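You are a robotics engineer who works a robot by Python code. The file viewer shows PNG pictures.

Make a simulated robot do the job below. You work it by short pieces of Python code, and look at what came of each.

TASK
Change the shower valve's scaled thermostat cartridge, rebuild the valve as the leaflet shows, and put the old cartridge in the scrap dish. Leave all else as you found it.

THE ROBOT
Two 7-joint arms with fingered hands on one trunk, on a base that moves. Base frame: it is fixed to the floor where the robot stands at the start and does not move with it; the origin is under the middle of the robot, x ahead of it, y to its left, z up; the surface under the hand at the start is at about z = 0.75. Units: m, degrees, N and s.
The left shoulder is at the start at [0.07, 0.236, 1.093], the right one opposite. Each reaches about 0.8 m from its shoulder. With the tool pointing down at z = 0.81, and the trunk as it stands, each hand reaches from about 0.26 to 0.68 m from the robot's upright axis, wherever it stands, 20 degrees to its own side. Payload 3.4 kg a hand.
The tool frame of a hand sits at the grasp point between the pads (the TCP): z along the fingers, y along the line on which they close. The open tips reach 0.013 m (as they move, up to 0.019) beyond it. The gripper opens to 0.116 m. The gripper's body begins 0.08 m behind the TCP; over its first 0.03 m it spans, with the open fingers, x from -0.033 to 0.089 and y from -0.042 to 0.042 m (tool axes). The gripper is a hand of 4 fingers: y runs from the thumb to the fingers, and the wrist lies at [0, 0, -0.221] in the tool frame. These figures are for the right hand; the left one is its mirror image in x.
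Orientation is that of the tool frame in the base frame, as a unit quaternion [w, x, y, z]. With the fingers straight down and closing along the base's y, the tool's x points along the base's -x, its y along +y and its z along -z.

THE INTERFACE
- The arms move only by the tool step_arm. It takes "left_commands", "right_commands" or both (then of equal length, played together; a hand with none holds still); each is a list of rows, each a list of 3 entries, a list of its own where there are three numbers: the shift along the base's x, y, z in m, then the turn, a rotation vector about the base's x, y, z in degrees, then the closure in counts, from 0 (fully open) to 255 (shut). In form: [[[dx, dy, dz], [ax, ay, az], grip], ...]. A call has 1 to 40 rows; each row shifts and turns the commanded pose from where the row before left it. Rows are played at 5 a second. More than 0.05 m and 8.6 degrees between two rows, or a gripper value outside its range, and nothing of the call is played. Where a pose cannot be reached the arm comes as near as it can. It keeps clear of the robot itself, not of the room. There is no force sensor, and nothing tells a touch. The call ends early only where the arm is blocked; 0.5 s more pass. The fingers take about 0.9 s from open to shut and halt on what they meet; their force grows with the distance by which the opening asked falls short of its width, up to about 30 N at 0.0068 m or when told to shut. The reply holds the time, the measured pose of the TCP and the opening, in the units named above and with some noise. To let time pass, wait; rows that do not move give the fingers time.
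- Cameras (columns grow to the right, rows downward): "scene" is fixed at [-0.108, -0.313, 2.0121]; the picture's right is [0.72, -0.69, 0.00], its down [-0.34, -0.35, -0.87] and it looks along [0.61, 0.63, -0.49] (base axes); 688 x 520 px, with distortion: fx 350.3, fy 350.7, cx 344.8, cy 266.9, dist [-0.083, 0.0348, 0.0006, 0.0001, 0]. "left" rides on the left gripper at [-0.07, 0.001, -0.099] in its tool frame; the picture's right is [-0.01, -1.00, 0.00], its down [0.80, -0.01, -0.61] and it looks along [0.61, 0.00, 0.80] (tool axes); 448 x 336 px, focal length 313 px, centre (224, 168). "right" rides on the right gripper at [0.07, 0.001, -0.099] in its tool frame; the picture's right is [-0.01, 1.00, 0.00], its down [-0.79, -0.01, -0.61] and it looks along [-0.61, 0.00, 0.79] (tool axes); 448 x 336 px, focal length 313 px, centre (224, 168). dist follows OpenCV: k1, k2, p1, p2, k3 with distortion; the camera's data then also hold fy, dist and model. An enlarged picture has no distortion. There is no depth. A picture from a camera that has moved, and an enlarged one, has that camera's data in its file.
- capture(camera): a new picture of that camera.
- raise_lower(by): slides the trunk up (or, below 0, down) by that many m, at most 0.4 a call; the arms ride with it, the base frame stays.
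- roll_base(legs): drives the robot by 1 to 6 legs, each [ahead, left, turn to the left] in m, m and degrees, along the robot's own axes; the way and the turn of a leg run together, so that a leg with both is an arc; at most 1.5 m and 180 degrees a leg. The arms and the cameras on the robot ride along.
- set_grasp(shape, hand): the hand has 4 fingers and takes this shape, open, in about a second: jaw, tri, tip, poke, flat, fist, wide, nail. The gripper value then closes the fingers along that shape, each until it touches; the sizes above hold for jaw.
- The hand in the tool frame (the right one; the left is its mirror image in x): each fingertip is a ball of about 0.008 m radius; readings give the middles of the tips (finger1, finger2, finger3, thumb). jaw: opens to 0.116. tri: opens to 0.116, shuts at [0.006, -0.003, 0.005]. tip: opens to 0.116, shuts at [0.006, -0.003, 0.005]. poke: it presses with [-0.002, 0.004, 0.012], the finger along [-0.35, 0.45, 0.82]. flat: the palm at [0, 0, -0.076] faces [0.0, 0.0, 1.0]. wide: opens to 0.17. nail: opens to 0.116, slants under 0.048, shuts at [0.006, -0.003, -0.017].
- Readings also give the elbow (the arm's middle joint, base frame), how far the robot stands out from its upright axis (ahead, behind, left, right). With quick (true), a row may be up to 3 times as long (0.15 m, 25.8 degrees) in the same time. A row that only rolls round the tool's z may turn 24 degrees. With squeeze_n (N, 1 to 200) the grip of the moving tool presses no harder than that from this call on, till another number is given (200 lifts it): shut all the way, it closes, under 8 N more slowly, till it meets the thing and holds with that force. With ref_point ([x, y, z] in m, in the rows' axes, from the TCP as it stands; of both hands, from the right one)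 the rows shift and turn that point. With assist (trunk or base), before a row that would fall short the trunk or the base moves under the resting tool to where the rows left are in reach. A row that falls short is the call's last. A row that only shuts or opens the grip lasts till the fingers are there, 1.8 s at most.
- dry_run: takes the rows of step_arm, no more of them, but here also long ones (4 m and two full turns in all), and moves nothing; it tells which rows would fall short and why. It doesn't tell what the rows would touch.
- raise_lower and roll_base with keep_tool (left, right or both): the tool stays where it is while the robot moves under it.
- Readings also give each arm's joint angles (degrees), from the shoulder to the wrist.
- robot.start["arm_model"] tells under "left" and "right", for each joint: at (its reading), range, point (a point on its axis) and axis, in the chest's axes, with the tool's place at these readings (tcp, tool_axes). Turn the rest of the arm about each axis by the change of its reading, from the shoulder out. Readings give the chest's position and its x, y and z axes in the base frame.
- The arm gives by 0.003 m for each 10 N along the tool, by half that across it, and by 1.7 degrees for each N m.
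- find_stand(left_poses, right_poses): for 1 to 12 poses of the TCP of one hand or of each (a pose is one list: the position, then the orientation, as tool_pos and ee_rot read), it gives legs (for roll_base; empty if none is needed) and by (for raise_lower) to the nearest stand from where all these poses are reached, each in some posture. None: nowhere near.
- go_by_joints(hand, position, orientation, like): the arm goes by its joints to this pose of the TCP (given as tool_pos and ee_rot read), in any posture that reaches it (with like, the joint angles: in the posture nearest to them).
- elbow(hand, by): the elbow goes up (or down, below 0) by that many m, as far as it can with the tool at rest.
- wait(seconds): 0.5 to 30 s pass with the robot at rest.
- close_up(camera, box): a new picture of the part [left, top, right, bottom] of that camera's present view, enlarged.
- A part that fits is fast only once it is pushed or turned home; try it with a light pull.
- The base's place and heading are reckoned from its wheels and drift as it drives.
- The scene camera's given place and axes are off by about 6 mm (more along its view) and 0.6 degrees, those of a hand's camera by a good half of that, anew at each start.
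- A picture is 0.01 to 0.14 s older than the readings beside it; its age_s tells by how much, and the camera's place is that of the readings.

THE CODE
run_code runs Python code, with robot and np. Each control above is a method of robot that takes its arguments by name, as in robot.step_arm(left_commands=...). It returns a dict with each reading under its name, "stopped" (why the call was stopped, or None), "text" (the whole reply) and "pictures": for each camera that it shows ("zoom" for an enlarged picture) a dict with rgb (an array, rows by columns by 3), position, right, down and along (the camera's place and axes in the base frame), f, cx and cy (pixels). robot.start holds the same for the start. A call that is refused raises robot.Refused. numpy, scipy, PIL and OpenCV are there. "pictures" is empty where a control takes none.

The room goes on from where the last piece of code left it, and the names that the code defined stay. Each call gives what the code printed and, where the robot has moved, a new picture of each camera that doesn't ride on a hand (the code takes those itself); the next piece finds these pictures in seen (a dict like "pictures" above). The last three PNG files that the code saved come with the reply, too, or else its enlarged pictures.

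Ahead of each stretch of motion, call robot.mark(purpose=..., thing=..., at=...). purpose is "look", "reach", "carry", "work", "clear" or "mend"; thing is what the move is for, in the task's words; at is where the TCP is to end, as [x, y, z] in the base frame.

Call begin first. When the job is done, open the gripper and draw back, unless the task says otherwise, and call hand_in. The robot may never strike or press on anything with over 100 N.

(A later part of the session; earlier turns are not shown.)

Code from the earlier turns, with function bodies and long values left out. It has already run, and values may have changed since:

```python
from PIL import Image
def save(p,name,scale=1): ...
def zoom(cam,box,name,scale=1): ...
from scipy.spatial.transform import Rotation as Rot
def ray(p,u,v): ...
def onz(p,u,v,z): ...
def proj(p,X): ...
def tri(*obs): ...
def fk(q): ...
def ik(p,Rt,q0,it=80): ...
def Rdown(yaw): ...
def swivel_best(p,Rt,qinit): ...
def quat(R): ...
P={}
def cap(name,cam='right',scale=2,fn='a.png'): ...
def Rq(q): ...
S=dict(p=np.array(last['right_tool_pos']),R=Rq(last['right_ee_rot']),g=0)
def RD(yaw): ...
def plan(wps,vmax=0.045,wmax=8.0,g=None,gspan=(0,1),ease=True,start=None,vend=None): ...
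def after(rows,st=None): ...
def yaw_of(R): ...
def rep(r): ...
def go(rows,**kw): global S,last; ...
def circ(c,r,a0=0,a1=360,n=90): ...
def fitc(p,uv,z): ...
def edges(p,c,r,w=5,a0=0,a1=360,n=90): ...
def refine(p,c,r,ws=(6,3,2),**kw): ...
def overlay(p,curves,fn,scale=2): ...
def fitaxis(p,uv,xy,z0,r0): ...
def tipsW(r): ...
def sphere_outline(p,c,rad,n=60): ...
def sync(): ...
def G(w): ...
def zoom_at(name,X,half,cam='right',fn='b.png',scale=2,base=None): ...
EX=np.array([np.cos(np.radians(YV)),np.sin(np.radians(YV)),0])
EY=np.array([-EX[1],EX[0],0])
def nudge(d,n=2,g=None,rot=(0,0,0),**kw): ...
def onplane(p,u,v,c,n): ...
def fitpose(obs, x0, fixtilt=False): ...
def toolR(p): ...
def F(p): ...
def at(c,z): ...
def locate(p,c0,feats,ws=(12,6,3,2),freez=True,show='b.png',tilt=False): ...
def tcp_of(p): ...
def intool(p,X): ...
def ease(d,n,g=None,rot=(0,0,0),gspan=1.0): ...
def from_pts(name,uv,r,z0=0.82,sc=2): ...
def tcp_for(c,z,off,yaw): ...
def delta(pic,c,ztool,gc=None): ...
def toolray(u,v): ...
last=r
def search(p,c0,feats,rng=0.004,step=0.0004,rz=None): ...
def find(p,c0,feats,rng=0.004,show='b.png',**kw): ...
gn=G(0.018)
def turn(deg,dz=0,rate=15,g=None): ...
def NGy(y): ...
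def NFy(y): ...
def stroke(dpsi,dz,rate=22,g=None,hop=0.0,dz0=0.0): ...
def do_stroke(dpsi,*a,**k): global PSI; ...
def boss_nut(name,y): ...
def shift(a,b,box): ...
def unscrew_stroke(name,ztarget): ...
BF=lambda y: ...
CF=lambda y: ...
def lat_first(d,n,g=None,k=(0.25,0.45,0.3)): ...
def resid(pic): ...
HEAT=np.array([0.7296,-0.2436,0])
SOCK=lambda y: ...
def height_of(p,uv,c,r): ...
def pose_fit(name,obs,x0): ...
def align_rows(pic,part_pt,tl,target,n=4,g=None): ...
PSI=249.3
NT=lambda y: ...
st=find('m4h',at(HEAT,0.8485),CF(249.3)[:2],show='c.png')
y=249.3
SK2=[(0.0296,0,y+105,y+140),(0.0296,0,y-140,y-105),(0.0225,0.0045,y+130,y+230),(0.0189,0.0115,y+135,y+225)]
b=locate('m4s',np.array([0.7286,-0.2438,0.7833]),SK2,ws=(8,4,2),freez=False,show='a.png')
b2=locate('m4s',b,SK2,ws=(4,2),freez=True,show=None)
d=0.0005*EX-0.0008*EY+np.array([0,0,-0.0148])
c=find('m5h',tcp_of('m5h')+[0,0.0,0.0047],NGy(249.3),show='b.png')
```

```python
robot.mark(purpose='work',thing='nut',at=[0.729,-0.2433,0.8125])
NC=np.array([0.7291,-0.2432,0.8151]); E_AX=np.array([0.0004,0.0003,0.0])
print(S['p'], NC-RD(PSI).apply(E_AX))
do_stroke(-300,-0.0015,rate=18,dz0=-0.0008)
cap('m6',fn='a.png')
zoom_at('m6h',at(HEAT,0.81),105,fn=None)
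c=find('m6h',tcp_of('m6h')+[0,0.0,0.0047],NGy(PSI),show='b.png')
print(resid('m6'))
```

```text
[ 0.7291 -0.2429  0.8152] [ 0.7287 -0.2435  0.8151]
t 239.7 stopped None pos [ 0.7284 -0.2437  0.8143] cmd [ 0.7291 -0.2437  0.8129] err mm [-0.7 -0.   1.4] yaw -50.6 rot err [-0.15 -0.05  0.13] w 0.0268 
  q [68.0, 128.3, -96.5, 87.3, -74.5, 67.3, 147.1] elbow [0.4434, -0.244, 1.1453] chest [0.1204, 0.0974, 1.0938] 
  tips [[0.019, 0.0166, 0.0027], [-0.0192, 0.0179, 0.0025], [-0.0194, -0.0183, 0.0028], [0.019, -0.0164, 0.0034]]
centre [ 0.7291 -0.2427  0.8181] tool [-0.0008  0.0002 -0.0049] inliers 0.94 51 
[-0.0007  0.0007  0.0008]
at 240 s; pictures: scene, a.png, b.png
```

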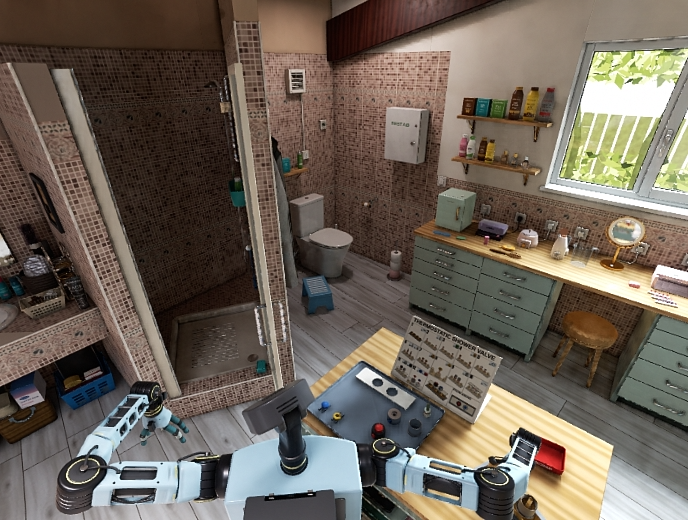

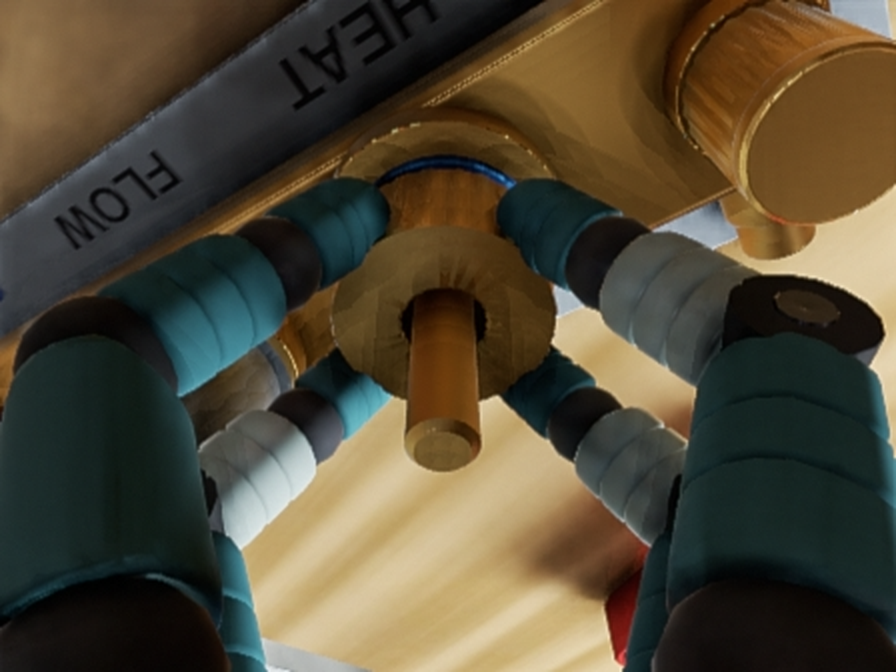

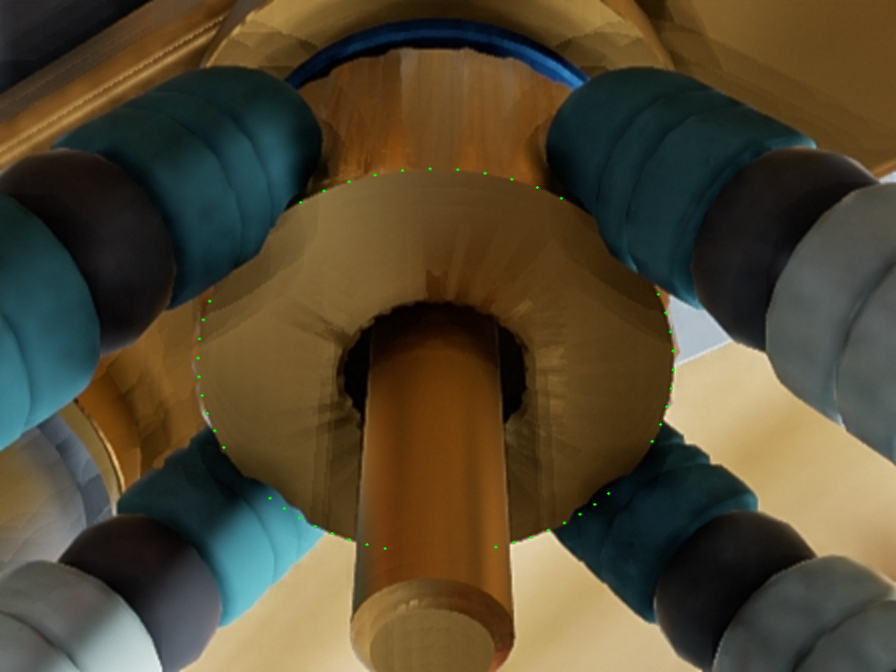

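```python
def nut_depth(n,y=None):
    p=P[n]; y=yaw_of(Rot.from_matrix(toolR(p))) if y is None else y
    c=find(n,np.r_[HEAT[:2],tcp_of(n)[2]+0.004],NGy(y),show=None)
    st=find(n,at(c,0.8485),CF(y)[:2],show=n+'.png')
    u=proj(F(n),st); o,d=ray(F(n),*u); 
    t=np.linalg.lstsq(d[:2,None],(c-o)[:2],rcond=None)[0][0]; z=(o+t*d)[2]
    print(n,'stem above nut',round(z-c[2],4),'by size',round(st[2]-c[2],4),'nut z',round(c[2],4))
    return c
nut_depth('m5');nut_depth('m6')
print([k for k in P if k.startswith('n')])
for n in ['n2','n3','n4','n13']:
    if n in P:
        try: nut_depth(n)
        except Exception as e: print(n,e)
def regrip(z):
    go([[[0,0,0],[0,0,0],G(0.041)]])
    do_stroke(300,z-S['p'][2],rate=22,hop=0.005)
    go([[[0,0,0],[0,0,0],gn]],squeeze_n=30)
E_AX=np.array([0.0008,0.0003,0.0]); NC=np.array([0.7288,-0.2434,0.8151])
regrip(0.8138)
cap('m7',fn='a.png'); nut_depth('m7')
do_stroke(-300,-0.0013,rate=20)
cap('m8',fn='b.png'); nut_depth('m8'); print(resid('m8'))
save(P['m7'],'a.png',2); save(P['m8'],'b.png',2)
```

```text
centre [ 0.7298 -0.2435  0.82  ] tool [-0.0004  0.     -0.0057] inliers 0.77 52 
centre [ 0.7298 -0.2437  0.8479] tool [-0.0007 -0.0001 -0.0336] inliers 0.84 173 
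m5 stem above nut 0.0281 by size 0.028 nut z 0.82
centre [ 0.7291 -0.2427  0.8179] tool [-0.0008  0.0002 -0.0047] inliers 0.93 54 
centre [ 0.7293 -0.2431  0.8494] tool [-0.0013  0.0001 -0.0362] inliers 0.97 223 
m6 stem above nut 0.0319 by size 0.0315 nut z 0.8179
['n1', 'n1h', 'n2h', 'n3', 'n3h', 'n4', 'n4h', 'n5', 'n5h', 'n6', 'n6h', 'n7', 'n7h', 'n8h', 'n9', 'n9h', 'n10', 'n10h', 'n11', 'n11h', 'n12', 'n13', 'n13h', 'n14', 'n14h', 'n15', 'n16', 'n16h']
centre [ 0.7285 -0.2424  0.8153] tool [ 0.0011  0.0003 -0.0041] inliers 0.86 57 
centre [ 0.729  -0.2409  0.8498] tool [-0.0005  0.0004 -0.0385] inliers 0.97 208 
n3 stem above nut 0.0358 by size 0.0344 nut z 0.8153
centre [ 0.7279 -0.243   0.8147] tool [ 0.0011  0.0006 -0.0039] inliers 0.89 54 
centre [ 0.7284 -0.2416  0.849 ] tool [-0.0005  0.0008 -0.0382] inliers 0.95 213 
n4 stem above nut 0.0357 by size 0.0343 nut z 0.8147
centre [ 0.7295 -0.2444  0.8206] tool [ 0.001 -0.    -0.004] inliers 0.96 46 
centre [ 0.7293 -0.244   0.849 ] tool [ 0.0012 -0.0003 -0.0323] inliers 0.91 205 
n13 stem above nut 0.028 by size 0.0284 nut z 0.8206
t 240.9 stopped None pos [ 0.7292 -0.2431  0.8141] cmd [ 0.7291 -0.2437  0.8129] err mm [0.1 0.6 1.2] yaw -50.6 rot err [-0.15 -0.05  0.13] w 0.0423 
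  q [68.0, 128.4, -96.4, 87.3, -74.5, 67.3, 147.0] elbow [0.4426, -0.2446, 1.1468] chest [0.12, 0.0971, 1.0938] 
  tips [[0.0192, 0.029, 0.0052], [-0.0183, 0.0289, 0.0047], [-0.0194, -0.0283, 0.0037], [0.0185, -0.0287, 0.0048]]
t 244.5 stopped None pos [ 0.7289 -0.245   0.8155] cmd [ 0.7282 -0.244   0.8138] err mm [ 0.7 -1.   1.7] yaw -110.5 rot err [-0.32  0.06  0.18] w 0.0419 
  q [82.2, 129.8, -98.4, 87.5, -84.5, 75.9, -151.4] elbow [0.4309, -0.2551, 1.1059] chest [0.1198, 0.0984, 1.0917] 
  tips [[0.0192, 0.029, 0.0052], [-0.019, 0.0285, 0.0049], [-0.0194, -0.0283, 0.0037], [0.0185, -0.0287, 0.0048]]
t 245.4 stopped None pos [ 0.7291 -0.2455  0.814 ] cmd [ 0.7282 -0.244   0.8138] err mm [ 0.9 -1.5  0.2] yaw -110.5 rot err [-0.32  0.06  0.18] w 0.0293 
  q [82.2, 129.7, -98.5, 87.4, -84.5, 75.8, -151.3] elbow [0.4306, -0.2532, 1.1075] chest [0.1206, 0.0969, 1.0917] 
  tips [[0.0193, 0.0197, 0.0037], [-0.0192, 0.0178, 0.003], [-0.0195, -0.0167, 0.0037], [0.0199, -0.0187, 0.0022]]
centre [ 0.7288 -0.2431  0.8184] tool [ 0.0014  0.0001 -0.0053] inliers 0.87 53 
centre [ 0.7285 -0.2435  0.8494] tool [ 0.0007  0.     -0.0364] inliers 0.91 185 
m7 stem above nut 0.0315 by size 0.0311 nut z 0.8184
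t 249.4 stopped None pos [ 0.7299 -0.2468  0.8118] cmd [ 0.7291 -0.2442  0.8125] err mm [ 0.8 -2.6 -0.7] yaw -50.6 rot err [-0.1  -0.21  0.13] w 0.0293 
  q [68.4, 128.3, -96.7, 87.1, -74.5, 67.2, 146.9] elbow [0.4433, -0.2466, 1.1439] chest [0.1214, 0.0974, 1.092] 
  tips [[0.0183, 0.0192, 0.004], [-0.0194, 0.0163, 0.0025], [-0.0195, -0.0167, 0.0037], [0.0194, -0.018, 0.002]]
centre [ 0.7292 -0.2434  0.816 ] tool [ 0.0008  0.0003 -0.0047] inliers 0.96 48 
centre [ 0.7295 -0.2438  0.8488] tool [ 0.0003  0.0003 -0.0374] inliers 0.96 224 
m8 stem above nut 0.0332 by size 0.0328 nut z 0.816
[ 0.0006 -0.0013 -0.0009]
at 249 s; pictures: scene, m8.png, a.png, b.png
```

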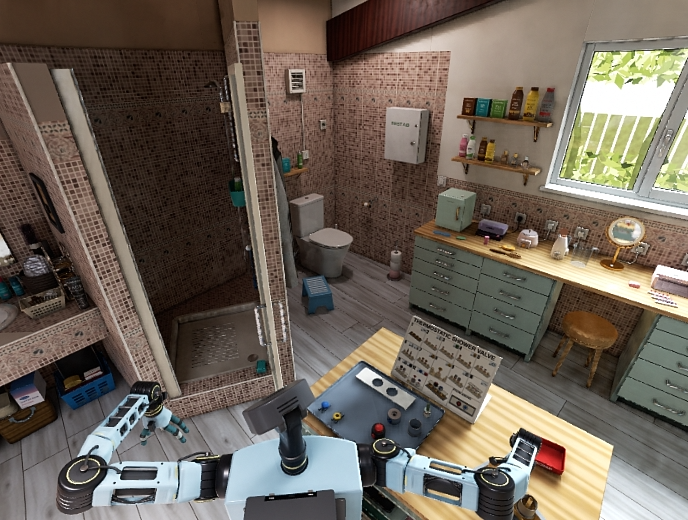

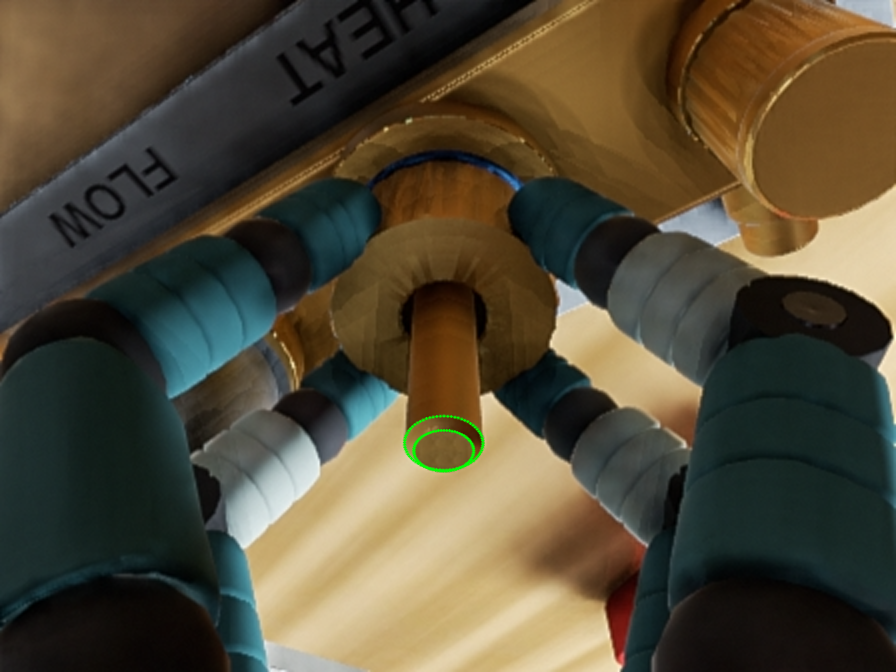

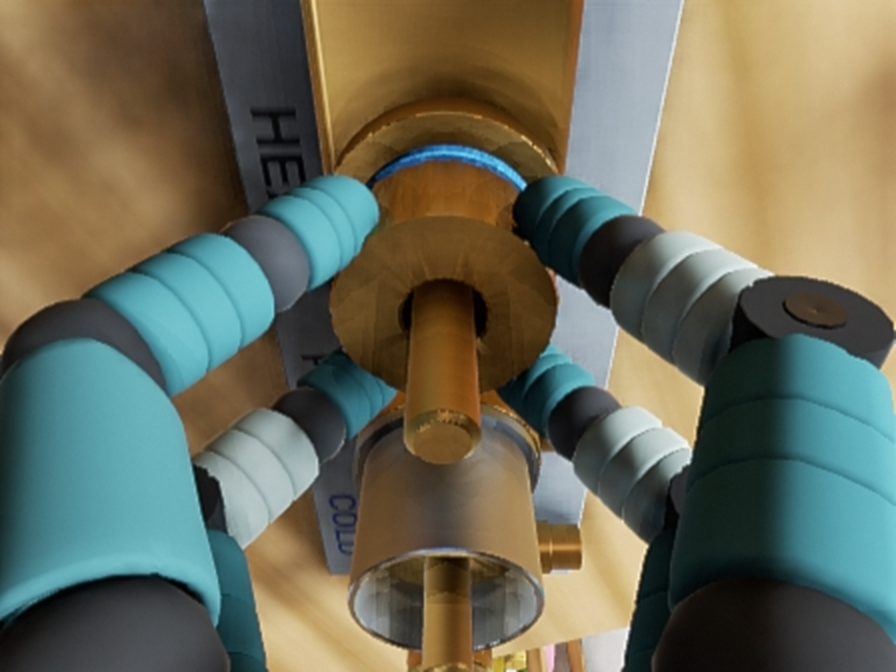

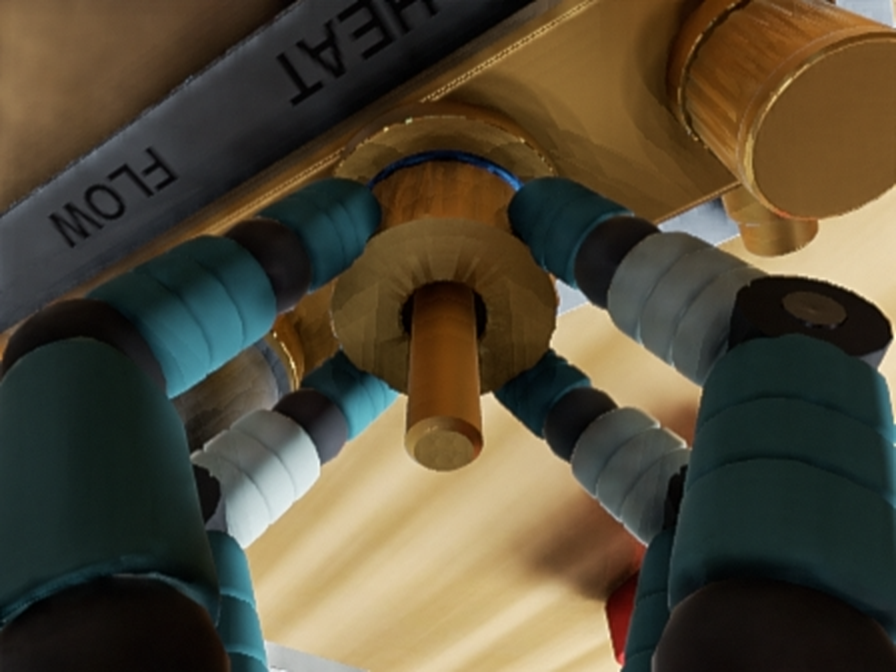

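```python
regrip(0.8125)
cap('m9',fn=None); nut_depth('m9')
do_stroke(-200,-0.001,rate=20)
cap('m10',fn=None); nut_depth('m10'); print(resid('m10'))
save(P['m9'],'a.png',2); save(P['m10'],'b.png',2)
```

```text
t 250.4 stopped None pos [ 0.7301 -0.2452  0.8123] cmd [ 0.7291 -0.2442  0.8125] err mm [ 1.  -1.  -0.2] yaw -50.6 rot err [-0.1  -0.21  0.13] w 0.0377 
  q [68.3, 128.3, -96.6, 87.1, -74.5, 67.3, 146.9] elbow [0.4433, -0.2466, 1.1439] chest [0.12, 0.0985, 1.0931] 
  tips [[0.0185, 0.0241, 0.0037], [-0.0192, 0.0237, 0.0034], [-0.019, -0.0224, 0.0031], [0.0196, -0.0236, 0.0028]]
t 254.0 stopped None pos [ 0.7272 -0.2444  0.8124] cmd [ 0.7282 -0.244   0.8125] err mm [-1.  -0.4 -0.1] yaw -110.6 rot err [-0.25 -0.04  0.08] w 0.0411 
  q [82.4, 129.8, -98.7, 87.6, -84.7, 75.8, -151.1] elbow [0.4303, -0.2575, 1.1073] chest [0.1207, 0.0971, 1.0915] 
  tips [[0.0195, 0.0292, 0.005], [-0.0186, 0.0279, 0.0038], [-0.0184, -0.0287, 0.0041], [0.0194, -0.0281, 0.0041]]
t 255.1 stopped None pos [ 0.7293 -0.2442  0.8136] cmd [ 0.7282 -0.244   0.8125] err mm [ 1.1 -0.2  1.1] yaw -110.6 rot err [-0.35 -0.1   0.08] w 0.0269 
  q [82.4, 129.8, -98.7, 87.6, -84.8, 75.7, -151.0] elbow [0.4303, -0.2575, 1.1073] chest [0.1212, 0.0968, 1.0915] 
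  tips [[0.0192, 0.0207, 0.0042], [-0.0186, 0.0169, 0.0028], [-0.0192, -0.016, 0.0032], [0.0204, -0.0183, 0.0029]]
centre [ 0.7291 -0.2434  0.816 ] tool [ 0.0011  0.0005 -0.0055] inliers 0.93 54 
centre [ 0.7287 -0.2438  0.8485] tool [ 0.0005  0.0005 -0.038 ] inliers 0.92 184 
m9 stem above nut 0.033 by size 0.0325 nut z 0.816
t 258.1 stopped None pos [ 0.7295 -0.2437  0.8114] cmd [ 0.7295 -0.243   0.8115] err mm [-0.  -0.7 -0.1] yaw 49.4 rot err [ 0.3  -0.11  0.14] w 0.0269 
  q [76.0, 128.7, -98.0, 86.7, -79.3, 71.6, 47.5] elbow [0.4394, -0.2533, 1.1226] chest [0.12, 0.0979, 1.091] 
  tips [[0.0192, 0.0207, 0.0042], [-0.0186, 0.0169, 0.0028], [-0.0188, -0.0174, 0.0027], [0.0204, -0.0183, 0.0029]]
centre [ 0.728  -0.2426  0.815 ] tool [ 0.0009  0.0007 -0.0052] inliers 0.91 55 
centre [ 0.7276 -0.2423  0.849 ] tool [ 0.0007  0.0014 -0.0392] inliers 0.87 172 
m10 stem above nut 0.034 by size 0.034 nut z 0.815
[-0.0002 -0.     -0.0009]
at 258 s; pictures: scene, m10.png, a.png, b.png
```

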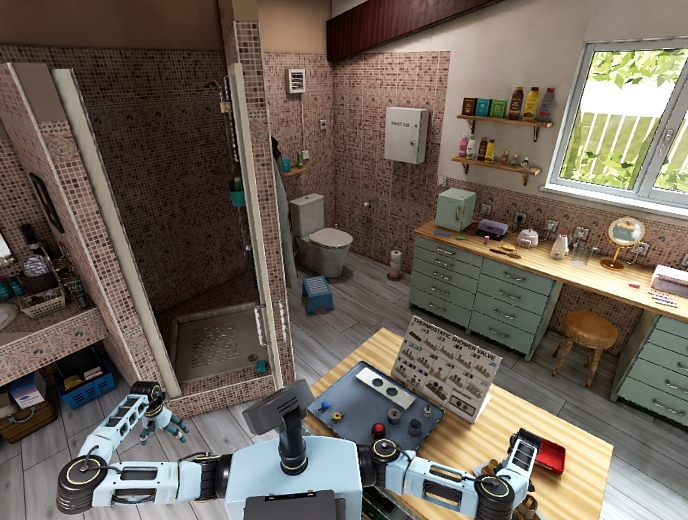

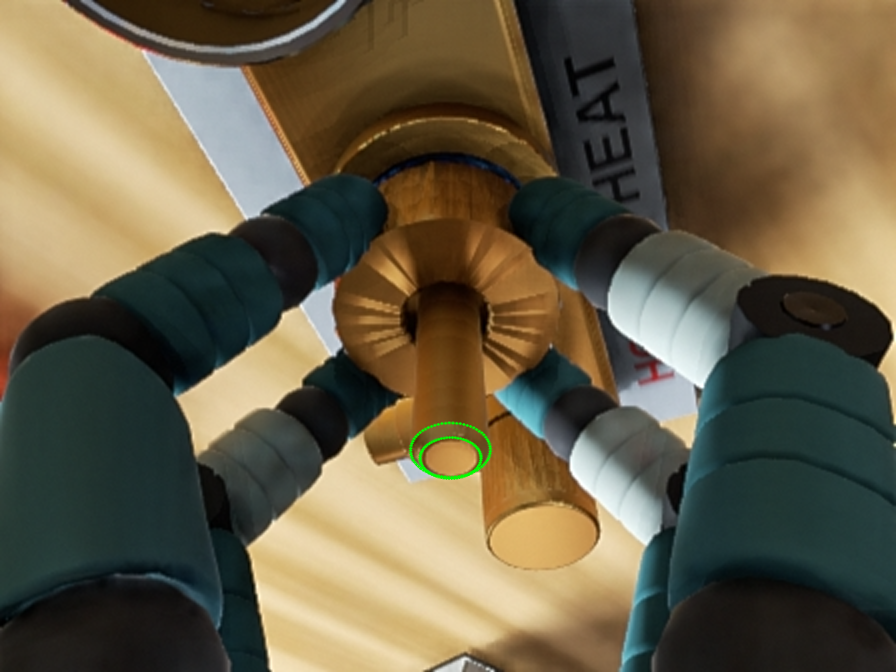

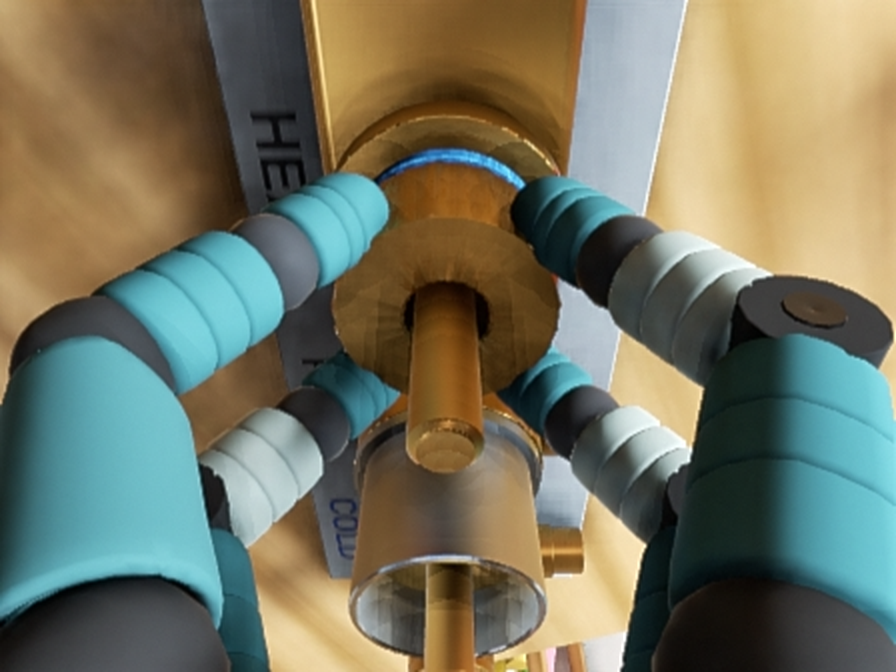

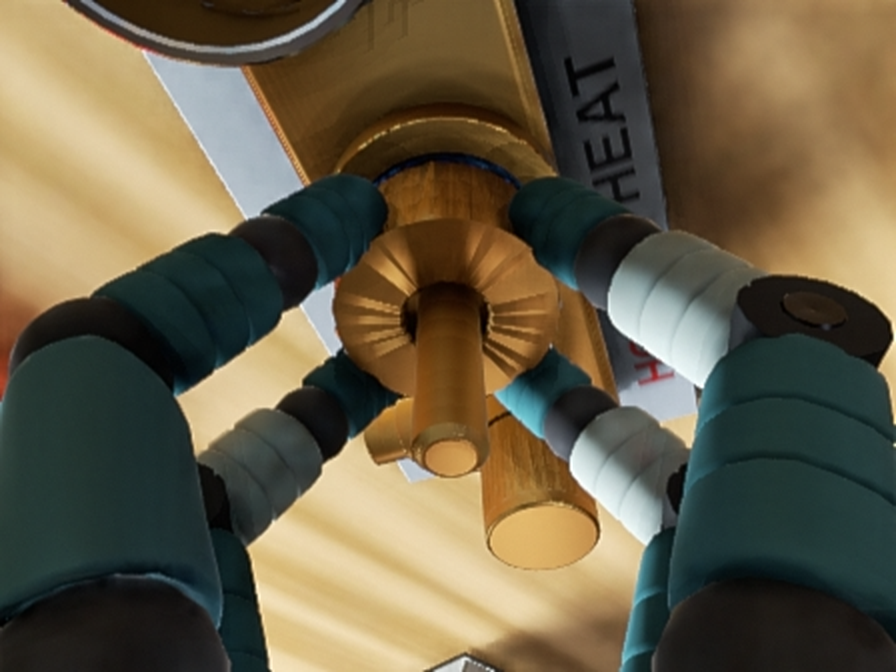

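```python
do_stroke(-100,-0.0004,rate=20)
cap('m11',fn=None); nut_depth('m11'); print(resid('m11'))
save(P['m11'],'a.png',2)
print(shift('m8','m11',[20,60,110,140]), shift('m8','m11',[340,10,440,110]))
```

```text
t 260.2 stopped None pos [ 0.73   -0.2446  0.811 ] cmd [ 0.7291 -0.2442  0.8111] err mm [ 0.9 -0.4 -0.1] yaw -50.6 rot err [-0.15 -0.31  0.13] w 0.0269 
  q [69.4, 128.5, -96.8, 87.2, -75.3, 67.7, 147.1] elbow [0.4428, -0.2479, 1.1388] chest [0.1216, 0.0981, 1.091] 
  tips [[0.0192, 0.0207, 0.0042], [-0.0186, 0.0169, 0.0028], [-0.0188, -0.0161, 0.003], [0.0192, -0.018, 0.0031]]
centre [ 0.7294 -0.2429  0.8141] tool [ 0.0005  0.0006 -0.0045] inliers 0.96 53 
centre [ 0.7295 -0.2433  0.8483] tool [ 0.      0.0007 -0.0387] inliers 0.95 222 
m11 stem above nut 0.0345 by size 0.0342 nut z 0.8141
[ 0.0005  0.0001 -0.0008]
(array([-0.52,  0.87]), 0.972) (array([2.5 , 2.33]), 0.979)
at 260 s; pictures: scene, m11.png, a.png
```

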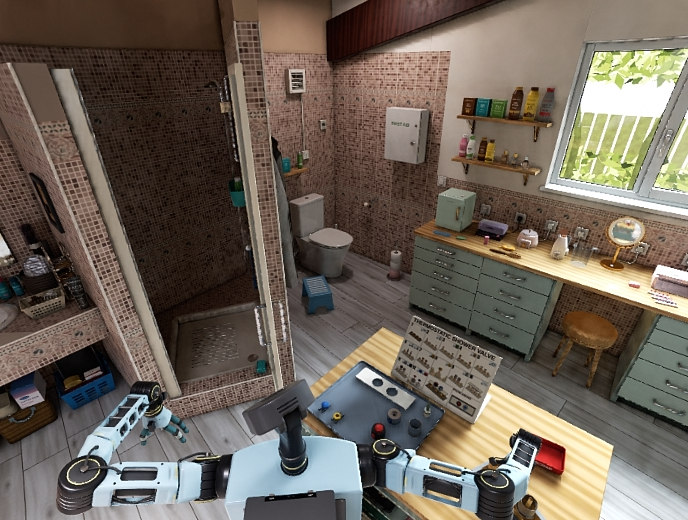

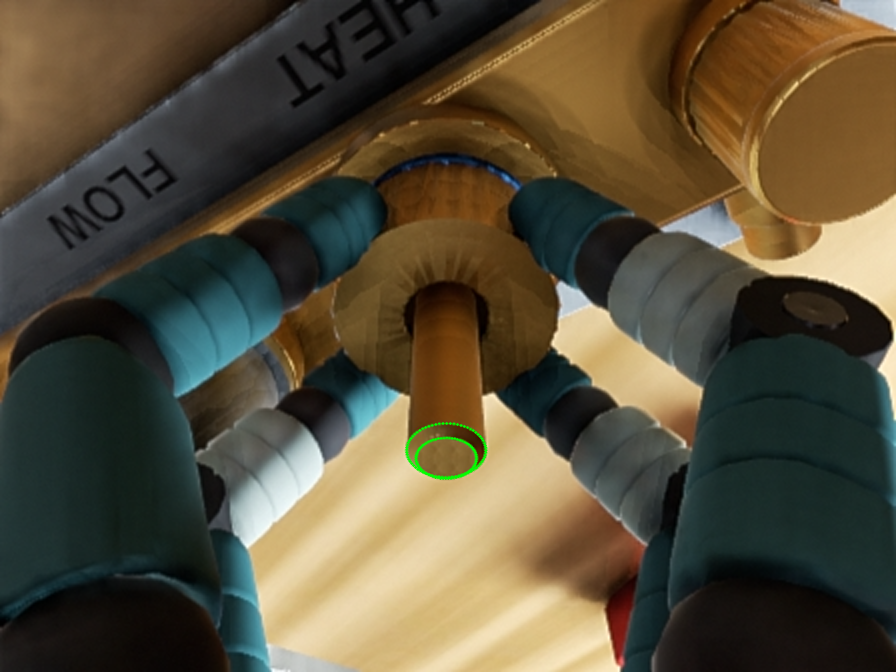

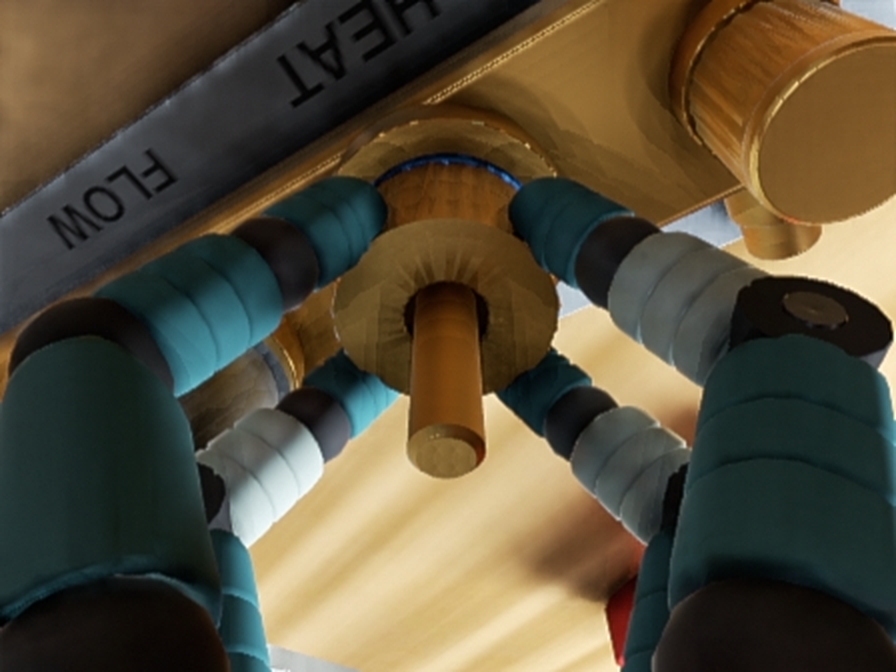

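```python
def regrip(z,w=0.043):
    go([[[0,0,0],[0,0,0],G(w)]])
    do_stroke(300,z-S['p'][2],rate=22,hop=0.005)
    go([[[0,0,0],[0,0,0],gn]],squeeze_n=30)
def zerr(): return np.degrees((Rq(last['right_ee_rot'])*S['R'].inv()).as_rotvec())[2]
regrip(0.8122)
cap('m12',fn=None); nut_depth('m12')
for a in (150,75,75):
    do_stroke(-a,-a/360*0.0013,rate=18)
    cap('m13',fn=None); nut_depth('m13')
    if zerr()>0.5: print('stop felt'); break
save(P['m12'],'a.png',2); save(P['m13'],'b.png',2)
```

```text
t 261.5 stopped None pos [ 0.7296 -0.2447  0.8111] cmd [ 0.7291 -0.2442  0.8111] err mm [ 0.5 -0.5  0. ] yaw -50.7 rot err [-0.1  -0.21  0.03] w 0.0428 
  q [69.3, 128.4, -96.9, 87.1, -75.2, 67.7, 147.2] elbow [0.4428, -0.2479, 1.1388] chest [0.1196, 0.0969, 1.0912] 
  tips [[0.0185, 0.0296, 0.005], [-0.0194, 0.0299, 0.005], [-0.0189, -0.0288, 0.0043], [0.0199, -0.0282, 0.0053]]
t 265.1 stopped None pos [ 0.7271 -0.2443  0.8129] cmd [ 0.7282 -0.244   0.8122] err mm [-1.1 -0.3  0.7] yaw -110.4 rot err [-0.28 -0.2   0.34] w 0.0425 
  q [83.2, 130.1, -98.8, 87.9, -85.2, 76.0, -151.2] elbow [0.4297, -0.2552, 1.1029] chest [0.1196, 0.0969, 1.0913] 
  tips [[0.0185, 0.0296, 0.005], [-0.0194, 0.0299, 0.005], [-0.0189, -0.0288, 0.0043], [0.0199, -0.0282, 0.0053]]
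t 266.4 stopped None pos [ 0.7282 -0.2447  0.8116] cmd [ 0.7282 -0.244   0.8122] err mm [-0.  -0.7 -0.6] yaw -110.5 rot err [-0.28 -0.2   0.18] w 0.0272 
  q [83.2, 130.0, -98.9, 87.9, -85.3, 75.8, -151.1] elbow [0.4297, -0.2552, 1.1029] chest [0.1204, 0.0967, 1.0923] 
  tips [[0.0188, 0.0197, 0.0036], [-0.0182, 0.0192, 0.0033], [-0.0182, -0.0168, 0.0029], [0.0195, -0.0177, 0.0031]]
centre [ 0.7299 -0.2438  0.815 ] tool [ 0.0005  0.0009 -0.0044] inliers 0.86 50 
centre [ 0.7295 -0.2441  0.849 ] tool [ 0.      0.0008 -0.0383] inliers 0.93 177 
m12 stem above nut 0.0343 by size 0.0339 nut z 0.815
t 269.0 stopped None pos [ 0.7305 -0.2423  0.8118] cmd [ 0.729  -0.2426  0.8117] err mm [1.5 0.3 0.1] yaw 99.8 rot err [0.16 0.01 0.52] w 0.027 
  q [78.6, 128.9, -98.6, 87.0, -81.4, 73.0, -2.1] elbow [0.4373, -0.2566, 1.117] chest [0.1219, 0.0972, 1.0925] 
  tips [[0.0189, 0.0188, 0.0037], [-0.0186, 0.0184, 0.0029], [-0.0182, -0.0168, 0.0029], [0.0207, -0.0182, 0.0028]]
centre [ 0.7274 -0.2426  0.8135] tool [ 0.0001  0.0007 -0.0041] inliers 0.91 56 
centre [ 0.7268 -0.2408  0.8471] tool [-0.0018  0.001  -0.0378] inliers 0.88 208 
m13 stem above nut 0.0353 by size 0.0337 nut z 0.8135
stop felt
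at 269 s; pictures: scene, m13.png, a.png, b.png
```

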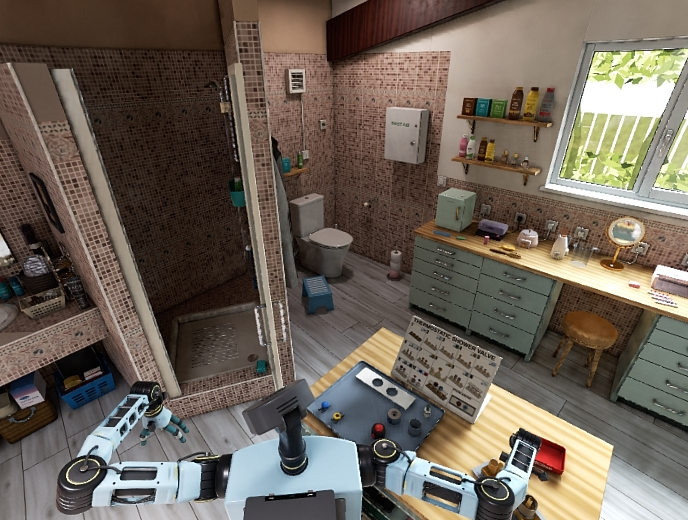

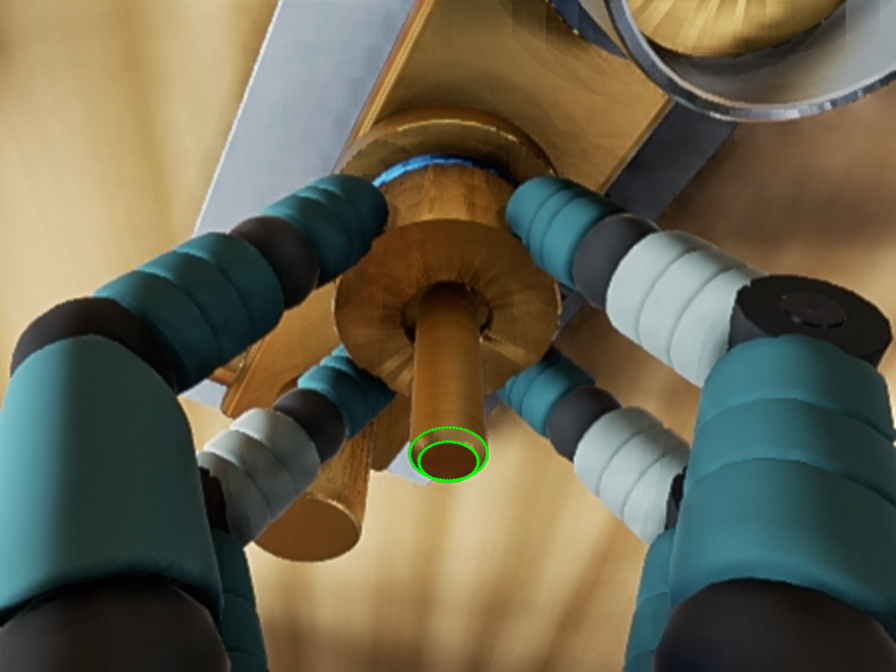

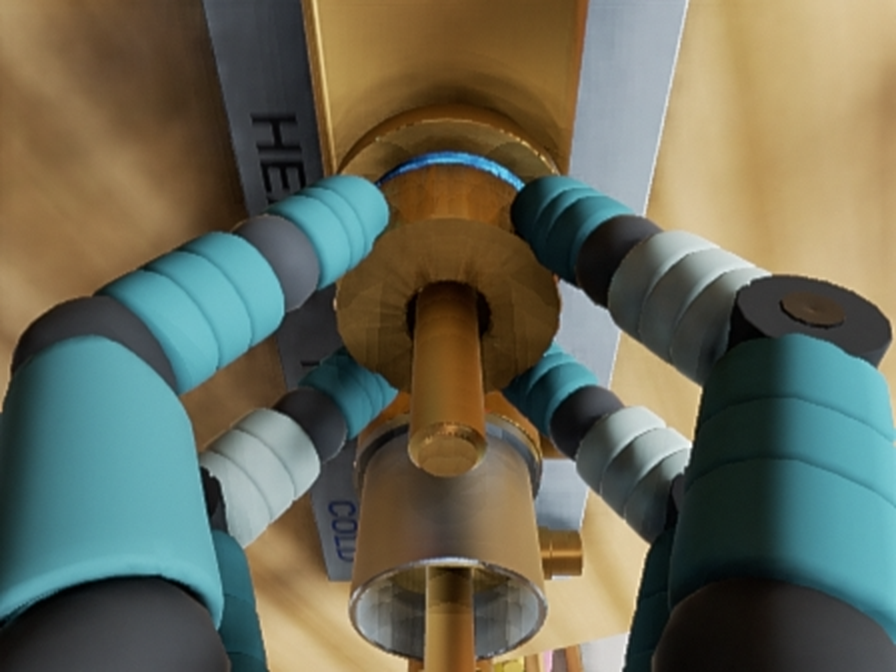

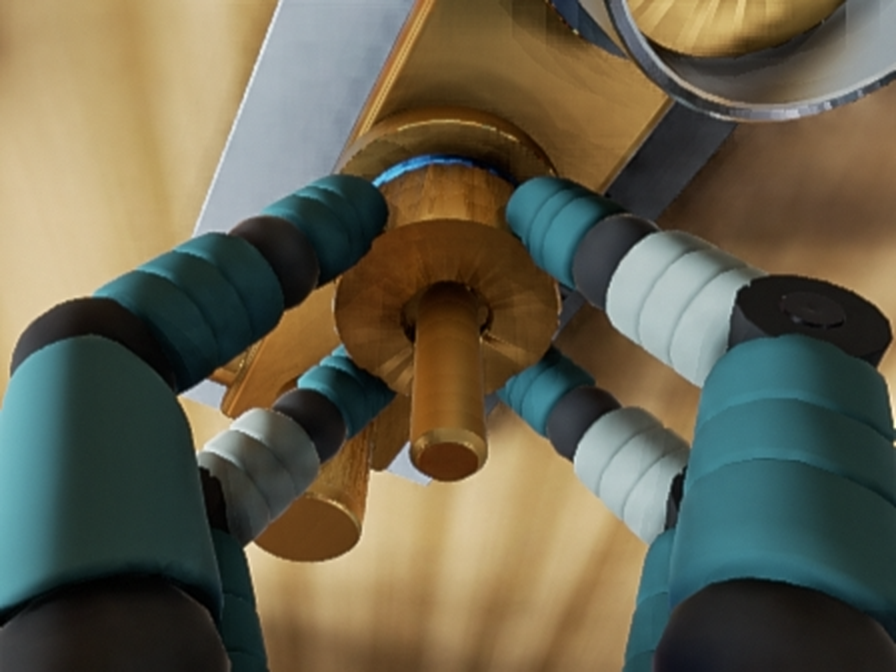

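```python
def nz(name):
    P[name]=robot.close_up(camera='right',box=[164,66,284,166])['pictures']['zoom']; return P[name]['rgb']
ims=[nz('t0')]
do_stroke(-22,0,rate=8); ims.append(nz('t1')); e1=zerr()
Image.fromarray(np.hstack(ims).astype(np.uint8)).resize((1792,672),Image.LANCZOS).save('a.png')
cap('m14',fn=None); nut_depth('m14'); save(P['m14'],'b.png',2)
```

```text
t 270.2 stopped None pos [ 0.7307 -0.2425  0.8116] cmd [ 0.7293 -0.2427  0.8117] err mm [ 1.4  0.2 -0.1] yaw 77.8 rot err [ 0.32 -0.04  0.52] w 0.0272 
  q [76.7, 129.0, -97.9, 87.1, -80.1, 72.2, 19.5] elbow [0.4357, -0.2524, 1.1174] chest [0.1215, 0.0963, 1.0901] 
  tips [[0.0185, 0.0189, 0.0025], [-0.0186, 0.0184, 0.0029], [-0.0182, -0.0168, 0.0029], [0.0194, -0.018, 0.0026]]
centre [ 0.7282 -0.2437  0.8146] tool [ 0.0004  0.0006 -0.0046] inliers 0.89 46 
centre [ 0.728  -0.2423  0.8487] tool [-0.0011  0.0011 -0.0388] inliers 0.81 147 
m14 stem above nut 0.0353 by size 0.0342 nut z 0.8146
at 270 s; pictures: scene, a.png, m14.png, b.png
```

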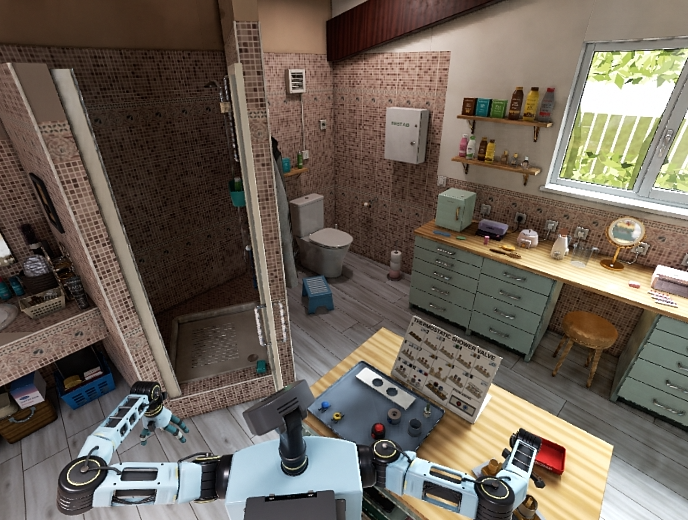

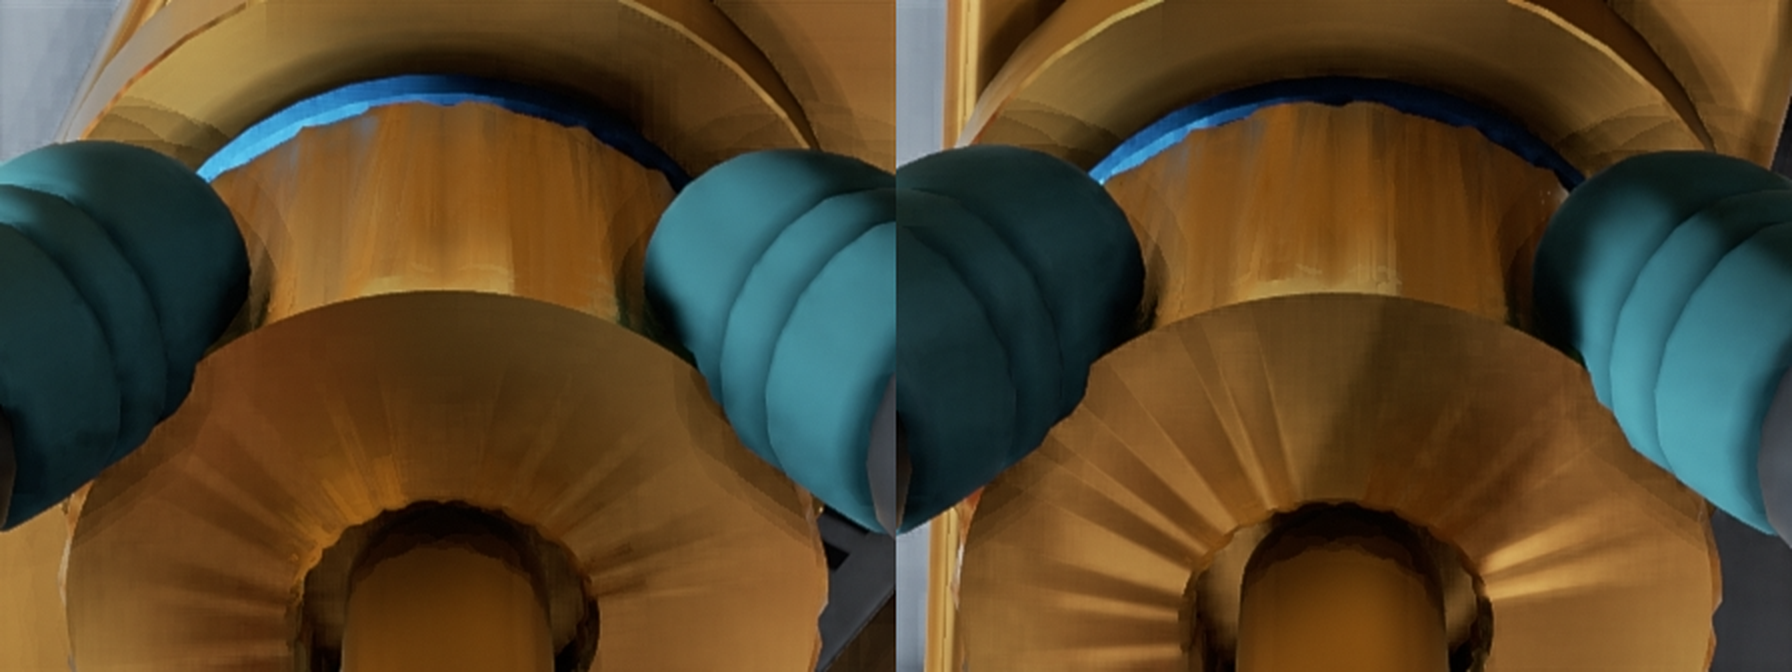

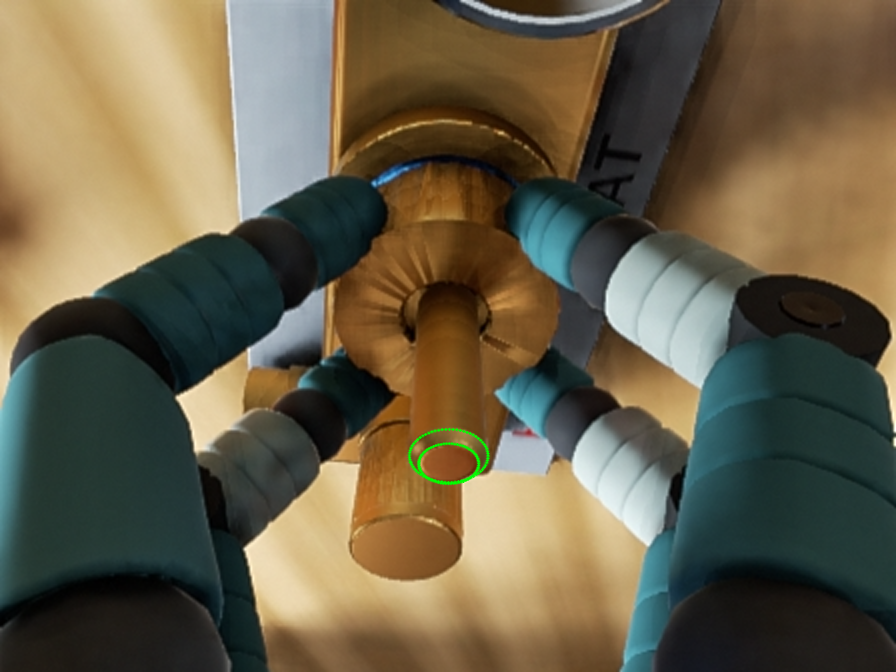

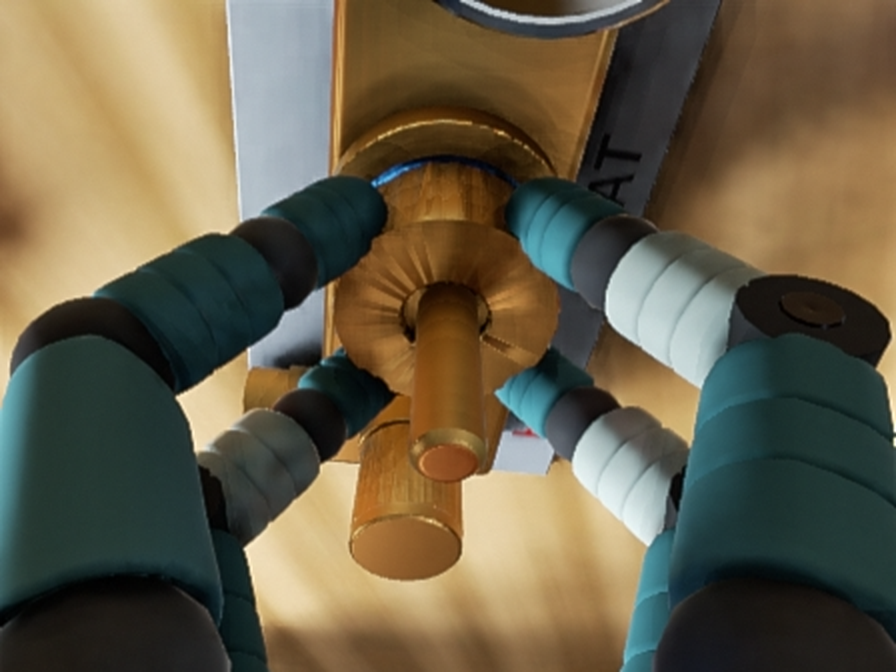

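```python
c=nut_depth('m14')
for n,uv in [('t0',[(330,122),(452,104),(572,124)]),('t1',[(314,124),(440,105),(558,121)])]:
    X=[onz(F(n),u/2,v/2,c[2]-0.024) for u,v in uv]
    print(n,[round(np.degrees(np.arctan2(*(x-c)[[1,0]])),1) for x in X],[round(np.linalg.norm((x-c)[:2]),4) for x in X])
do_stroke(-17,0,rate=8) if False else go(turn(-9,rate=5)); PSI-=9
ims=[P['t1']['rgb'],nz('t2')]
Image.fromarray(np.hstack(ims).astype(np.uint8)).resize((1792,672),Image.LANCZOS).save('a.png')
```

```text
centre [ 0.7282 -0.2437  0.8146] tool [ 0.0004  0.0006 -0.0046] inliers 0.89 46 
centre [ 0.728  -0.2423  0.8487] tool [-0.0011  0.0011 -0.0388] inliers 0.81 147 
m14 stem above nut 0.0353 by size 0.0342 nut z 0.8146
t0 [np.float64(-63.8), np.float64(-83.9), np.float64(-103.4)] [np.float64(0.0215), np.float64(0.0218), np.float64(0.0222)]
t1 [np.float64(-82.2), np.float64(-102.3), np.float64(-121.1)] [np.float64(0.0226), np.float64(0.0224), np.float64(0.0225)]
t 271.4 stopped None pos [ 0.7307 -0.2426  0.8117] cmd [ 0.7293 -0.2427  0.8117] err mm [1.4 0.1 0. ] yaw 69.1 rot err [ 0.29 -0.22  0.76] w 0.0272 
  q [77.8, 129.1, -98.3, 87.2, -80.8, 72.5, 28.5] elbow [0.4345, -0.2508, 1.1194] chest [0.1218, 0.0971, 1.0919] 
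  tips [[0.0185, 0.0189, 0.0025], [-0.0186, 0.0184, 0.0029], [-0.0182, -0.0168, 0.0029], [0.0194, -0.018, 0.0026]]
at 271 s; pictures: scene, m14.png, a.png
```

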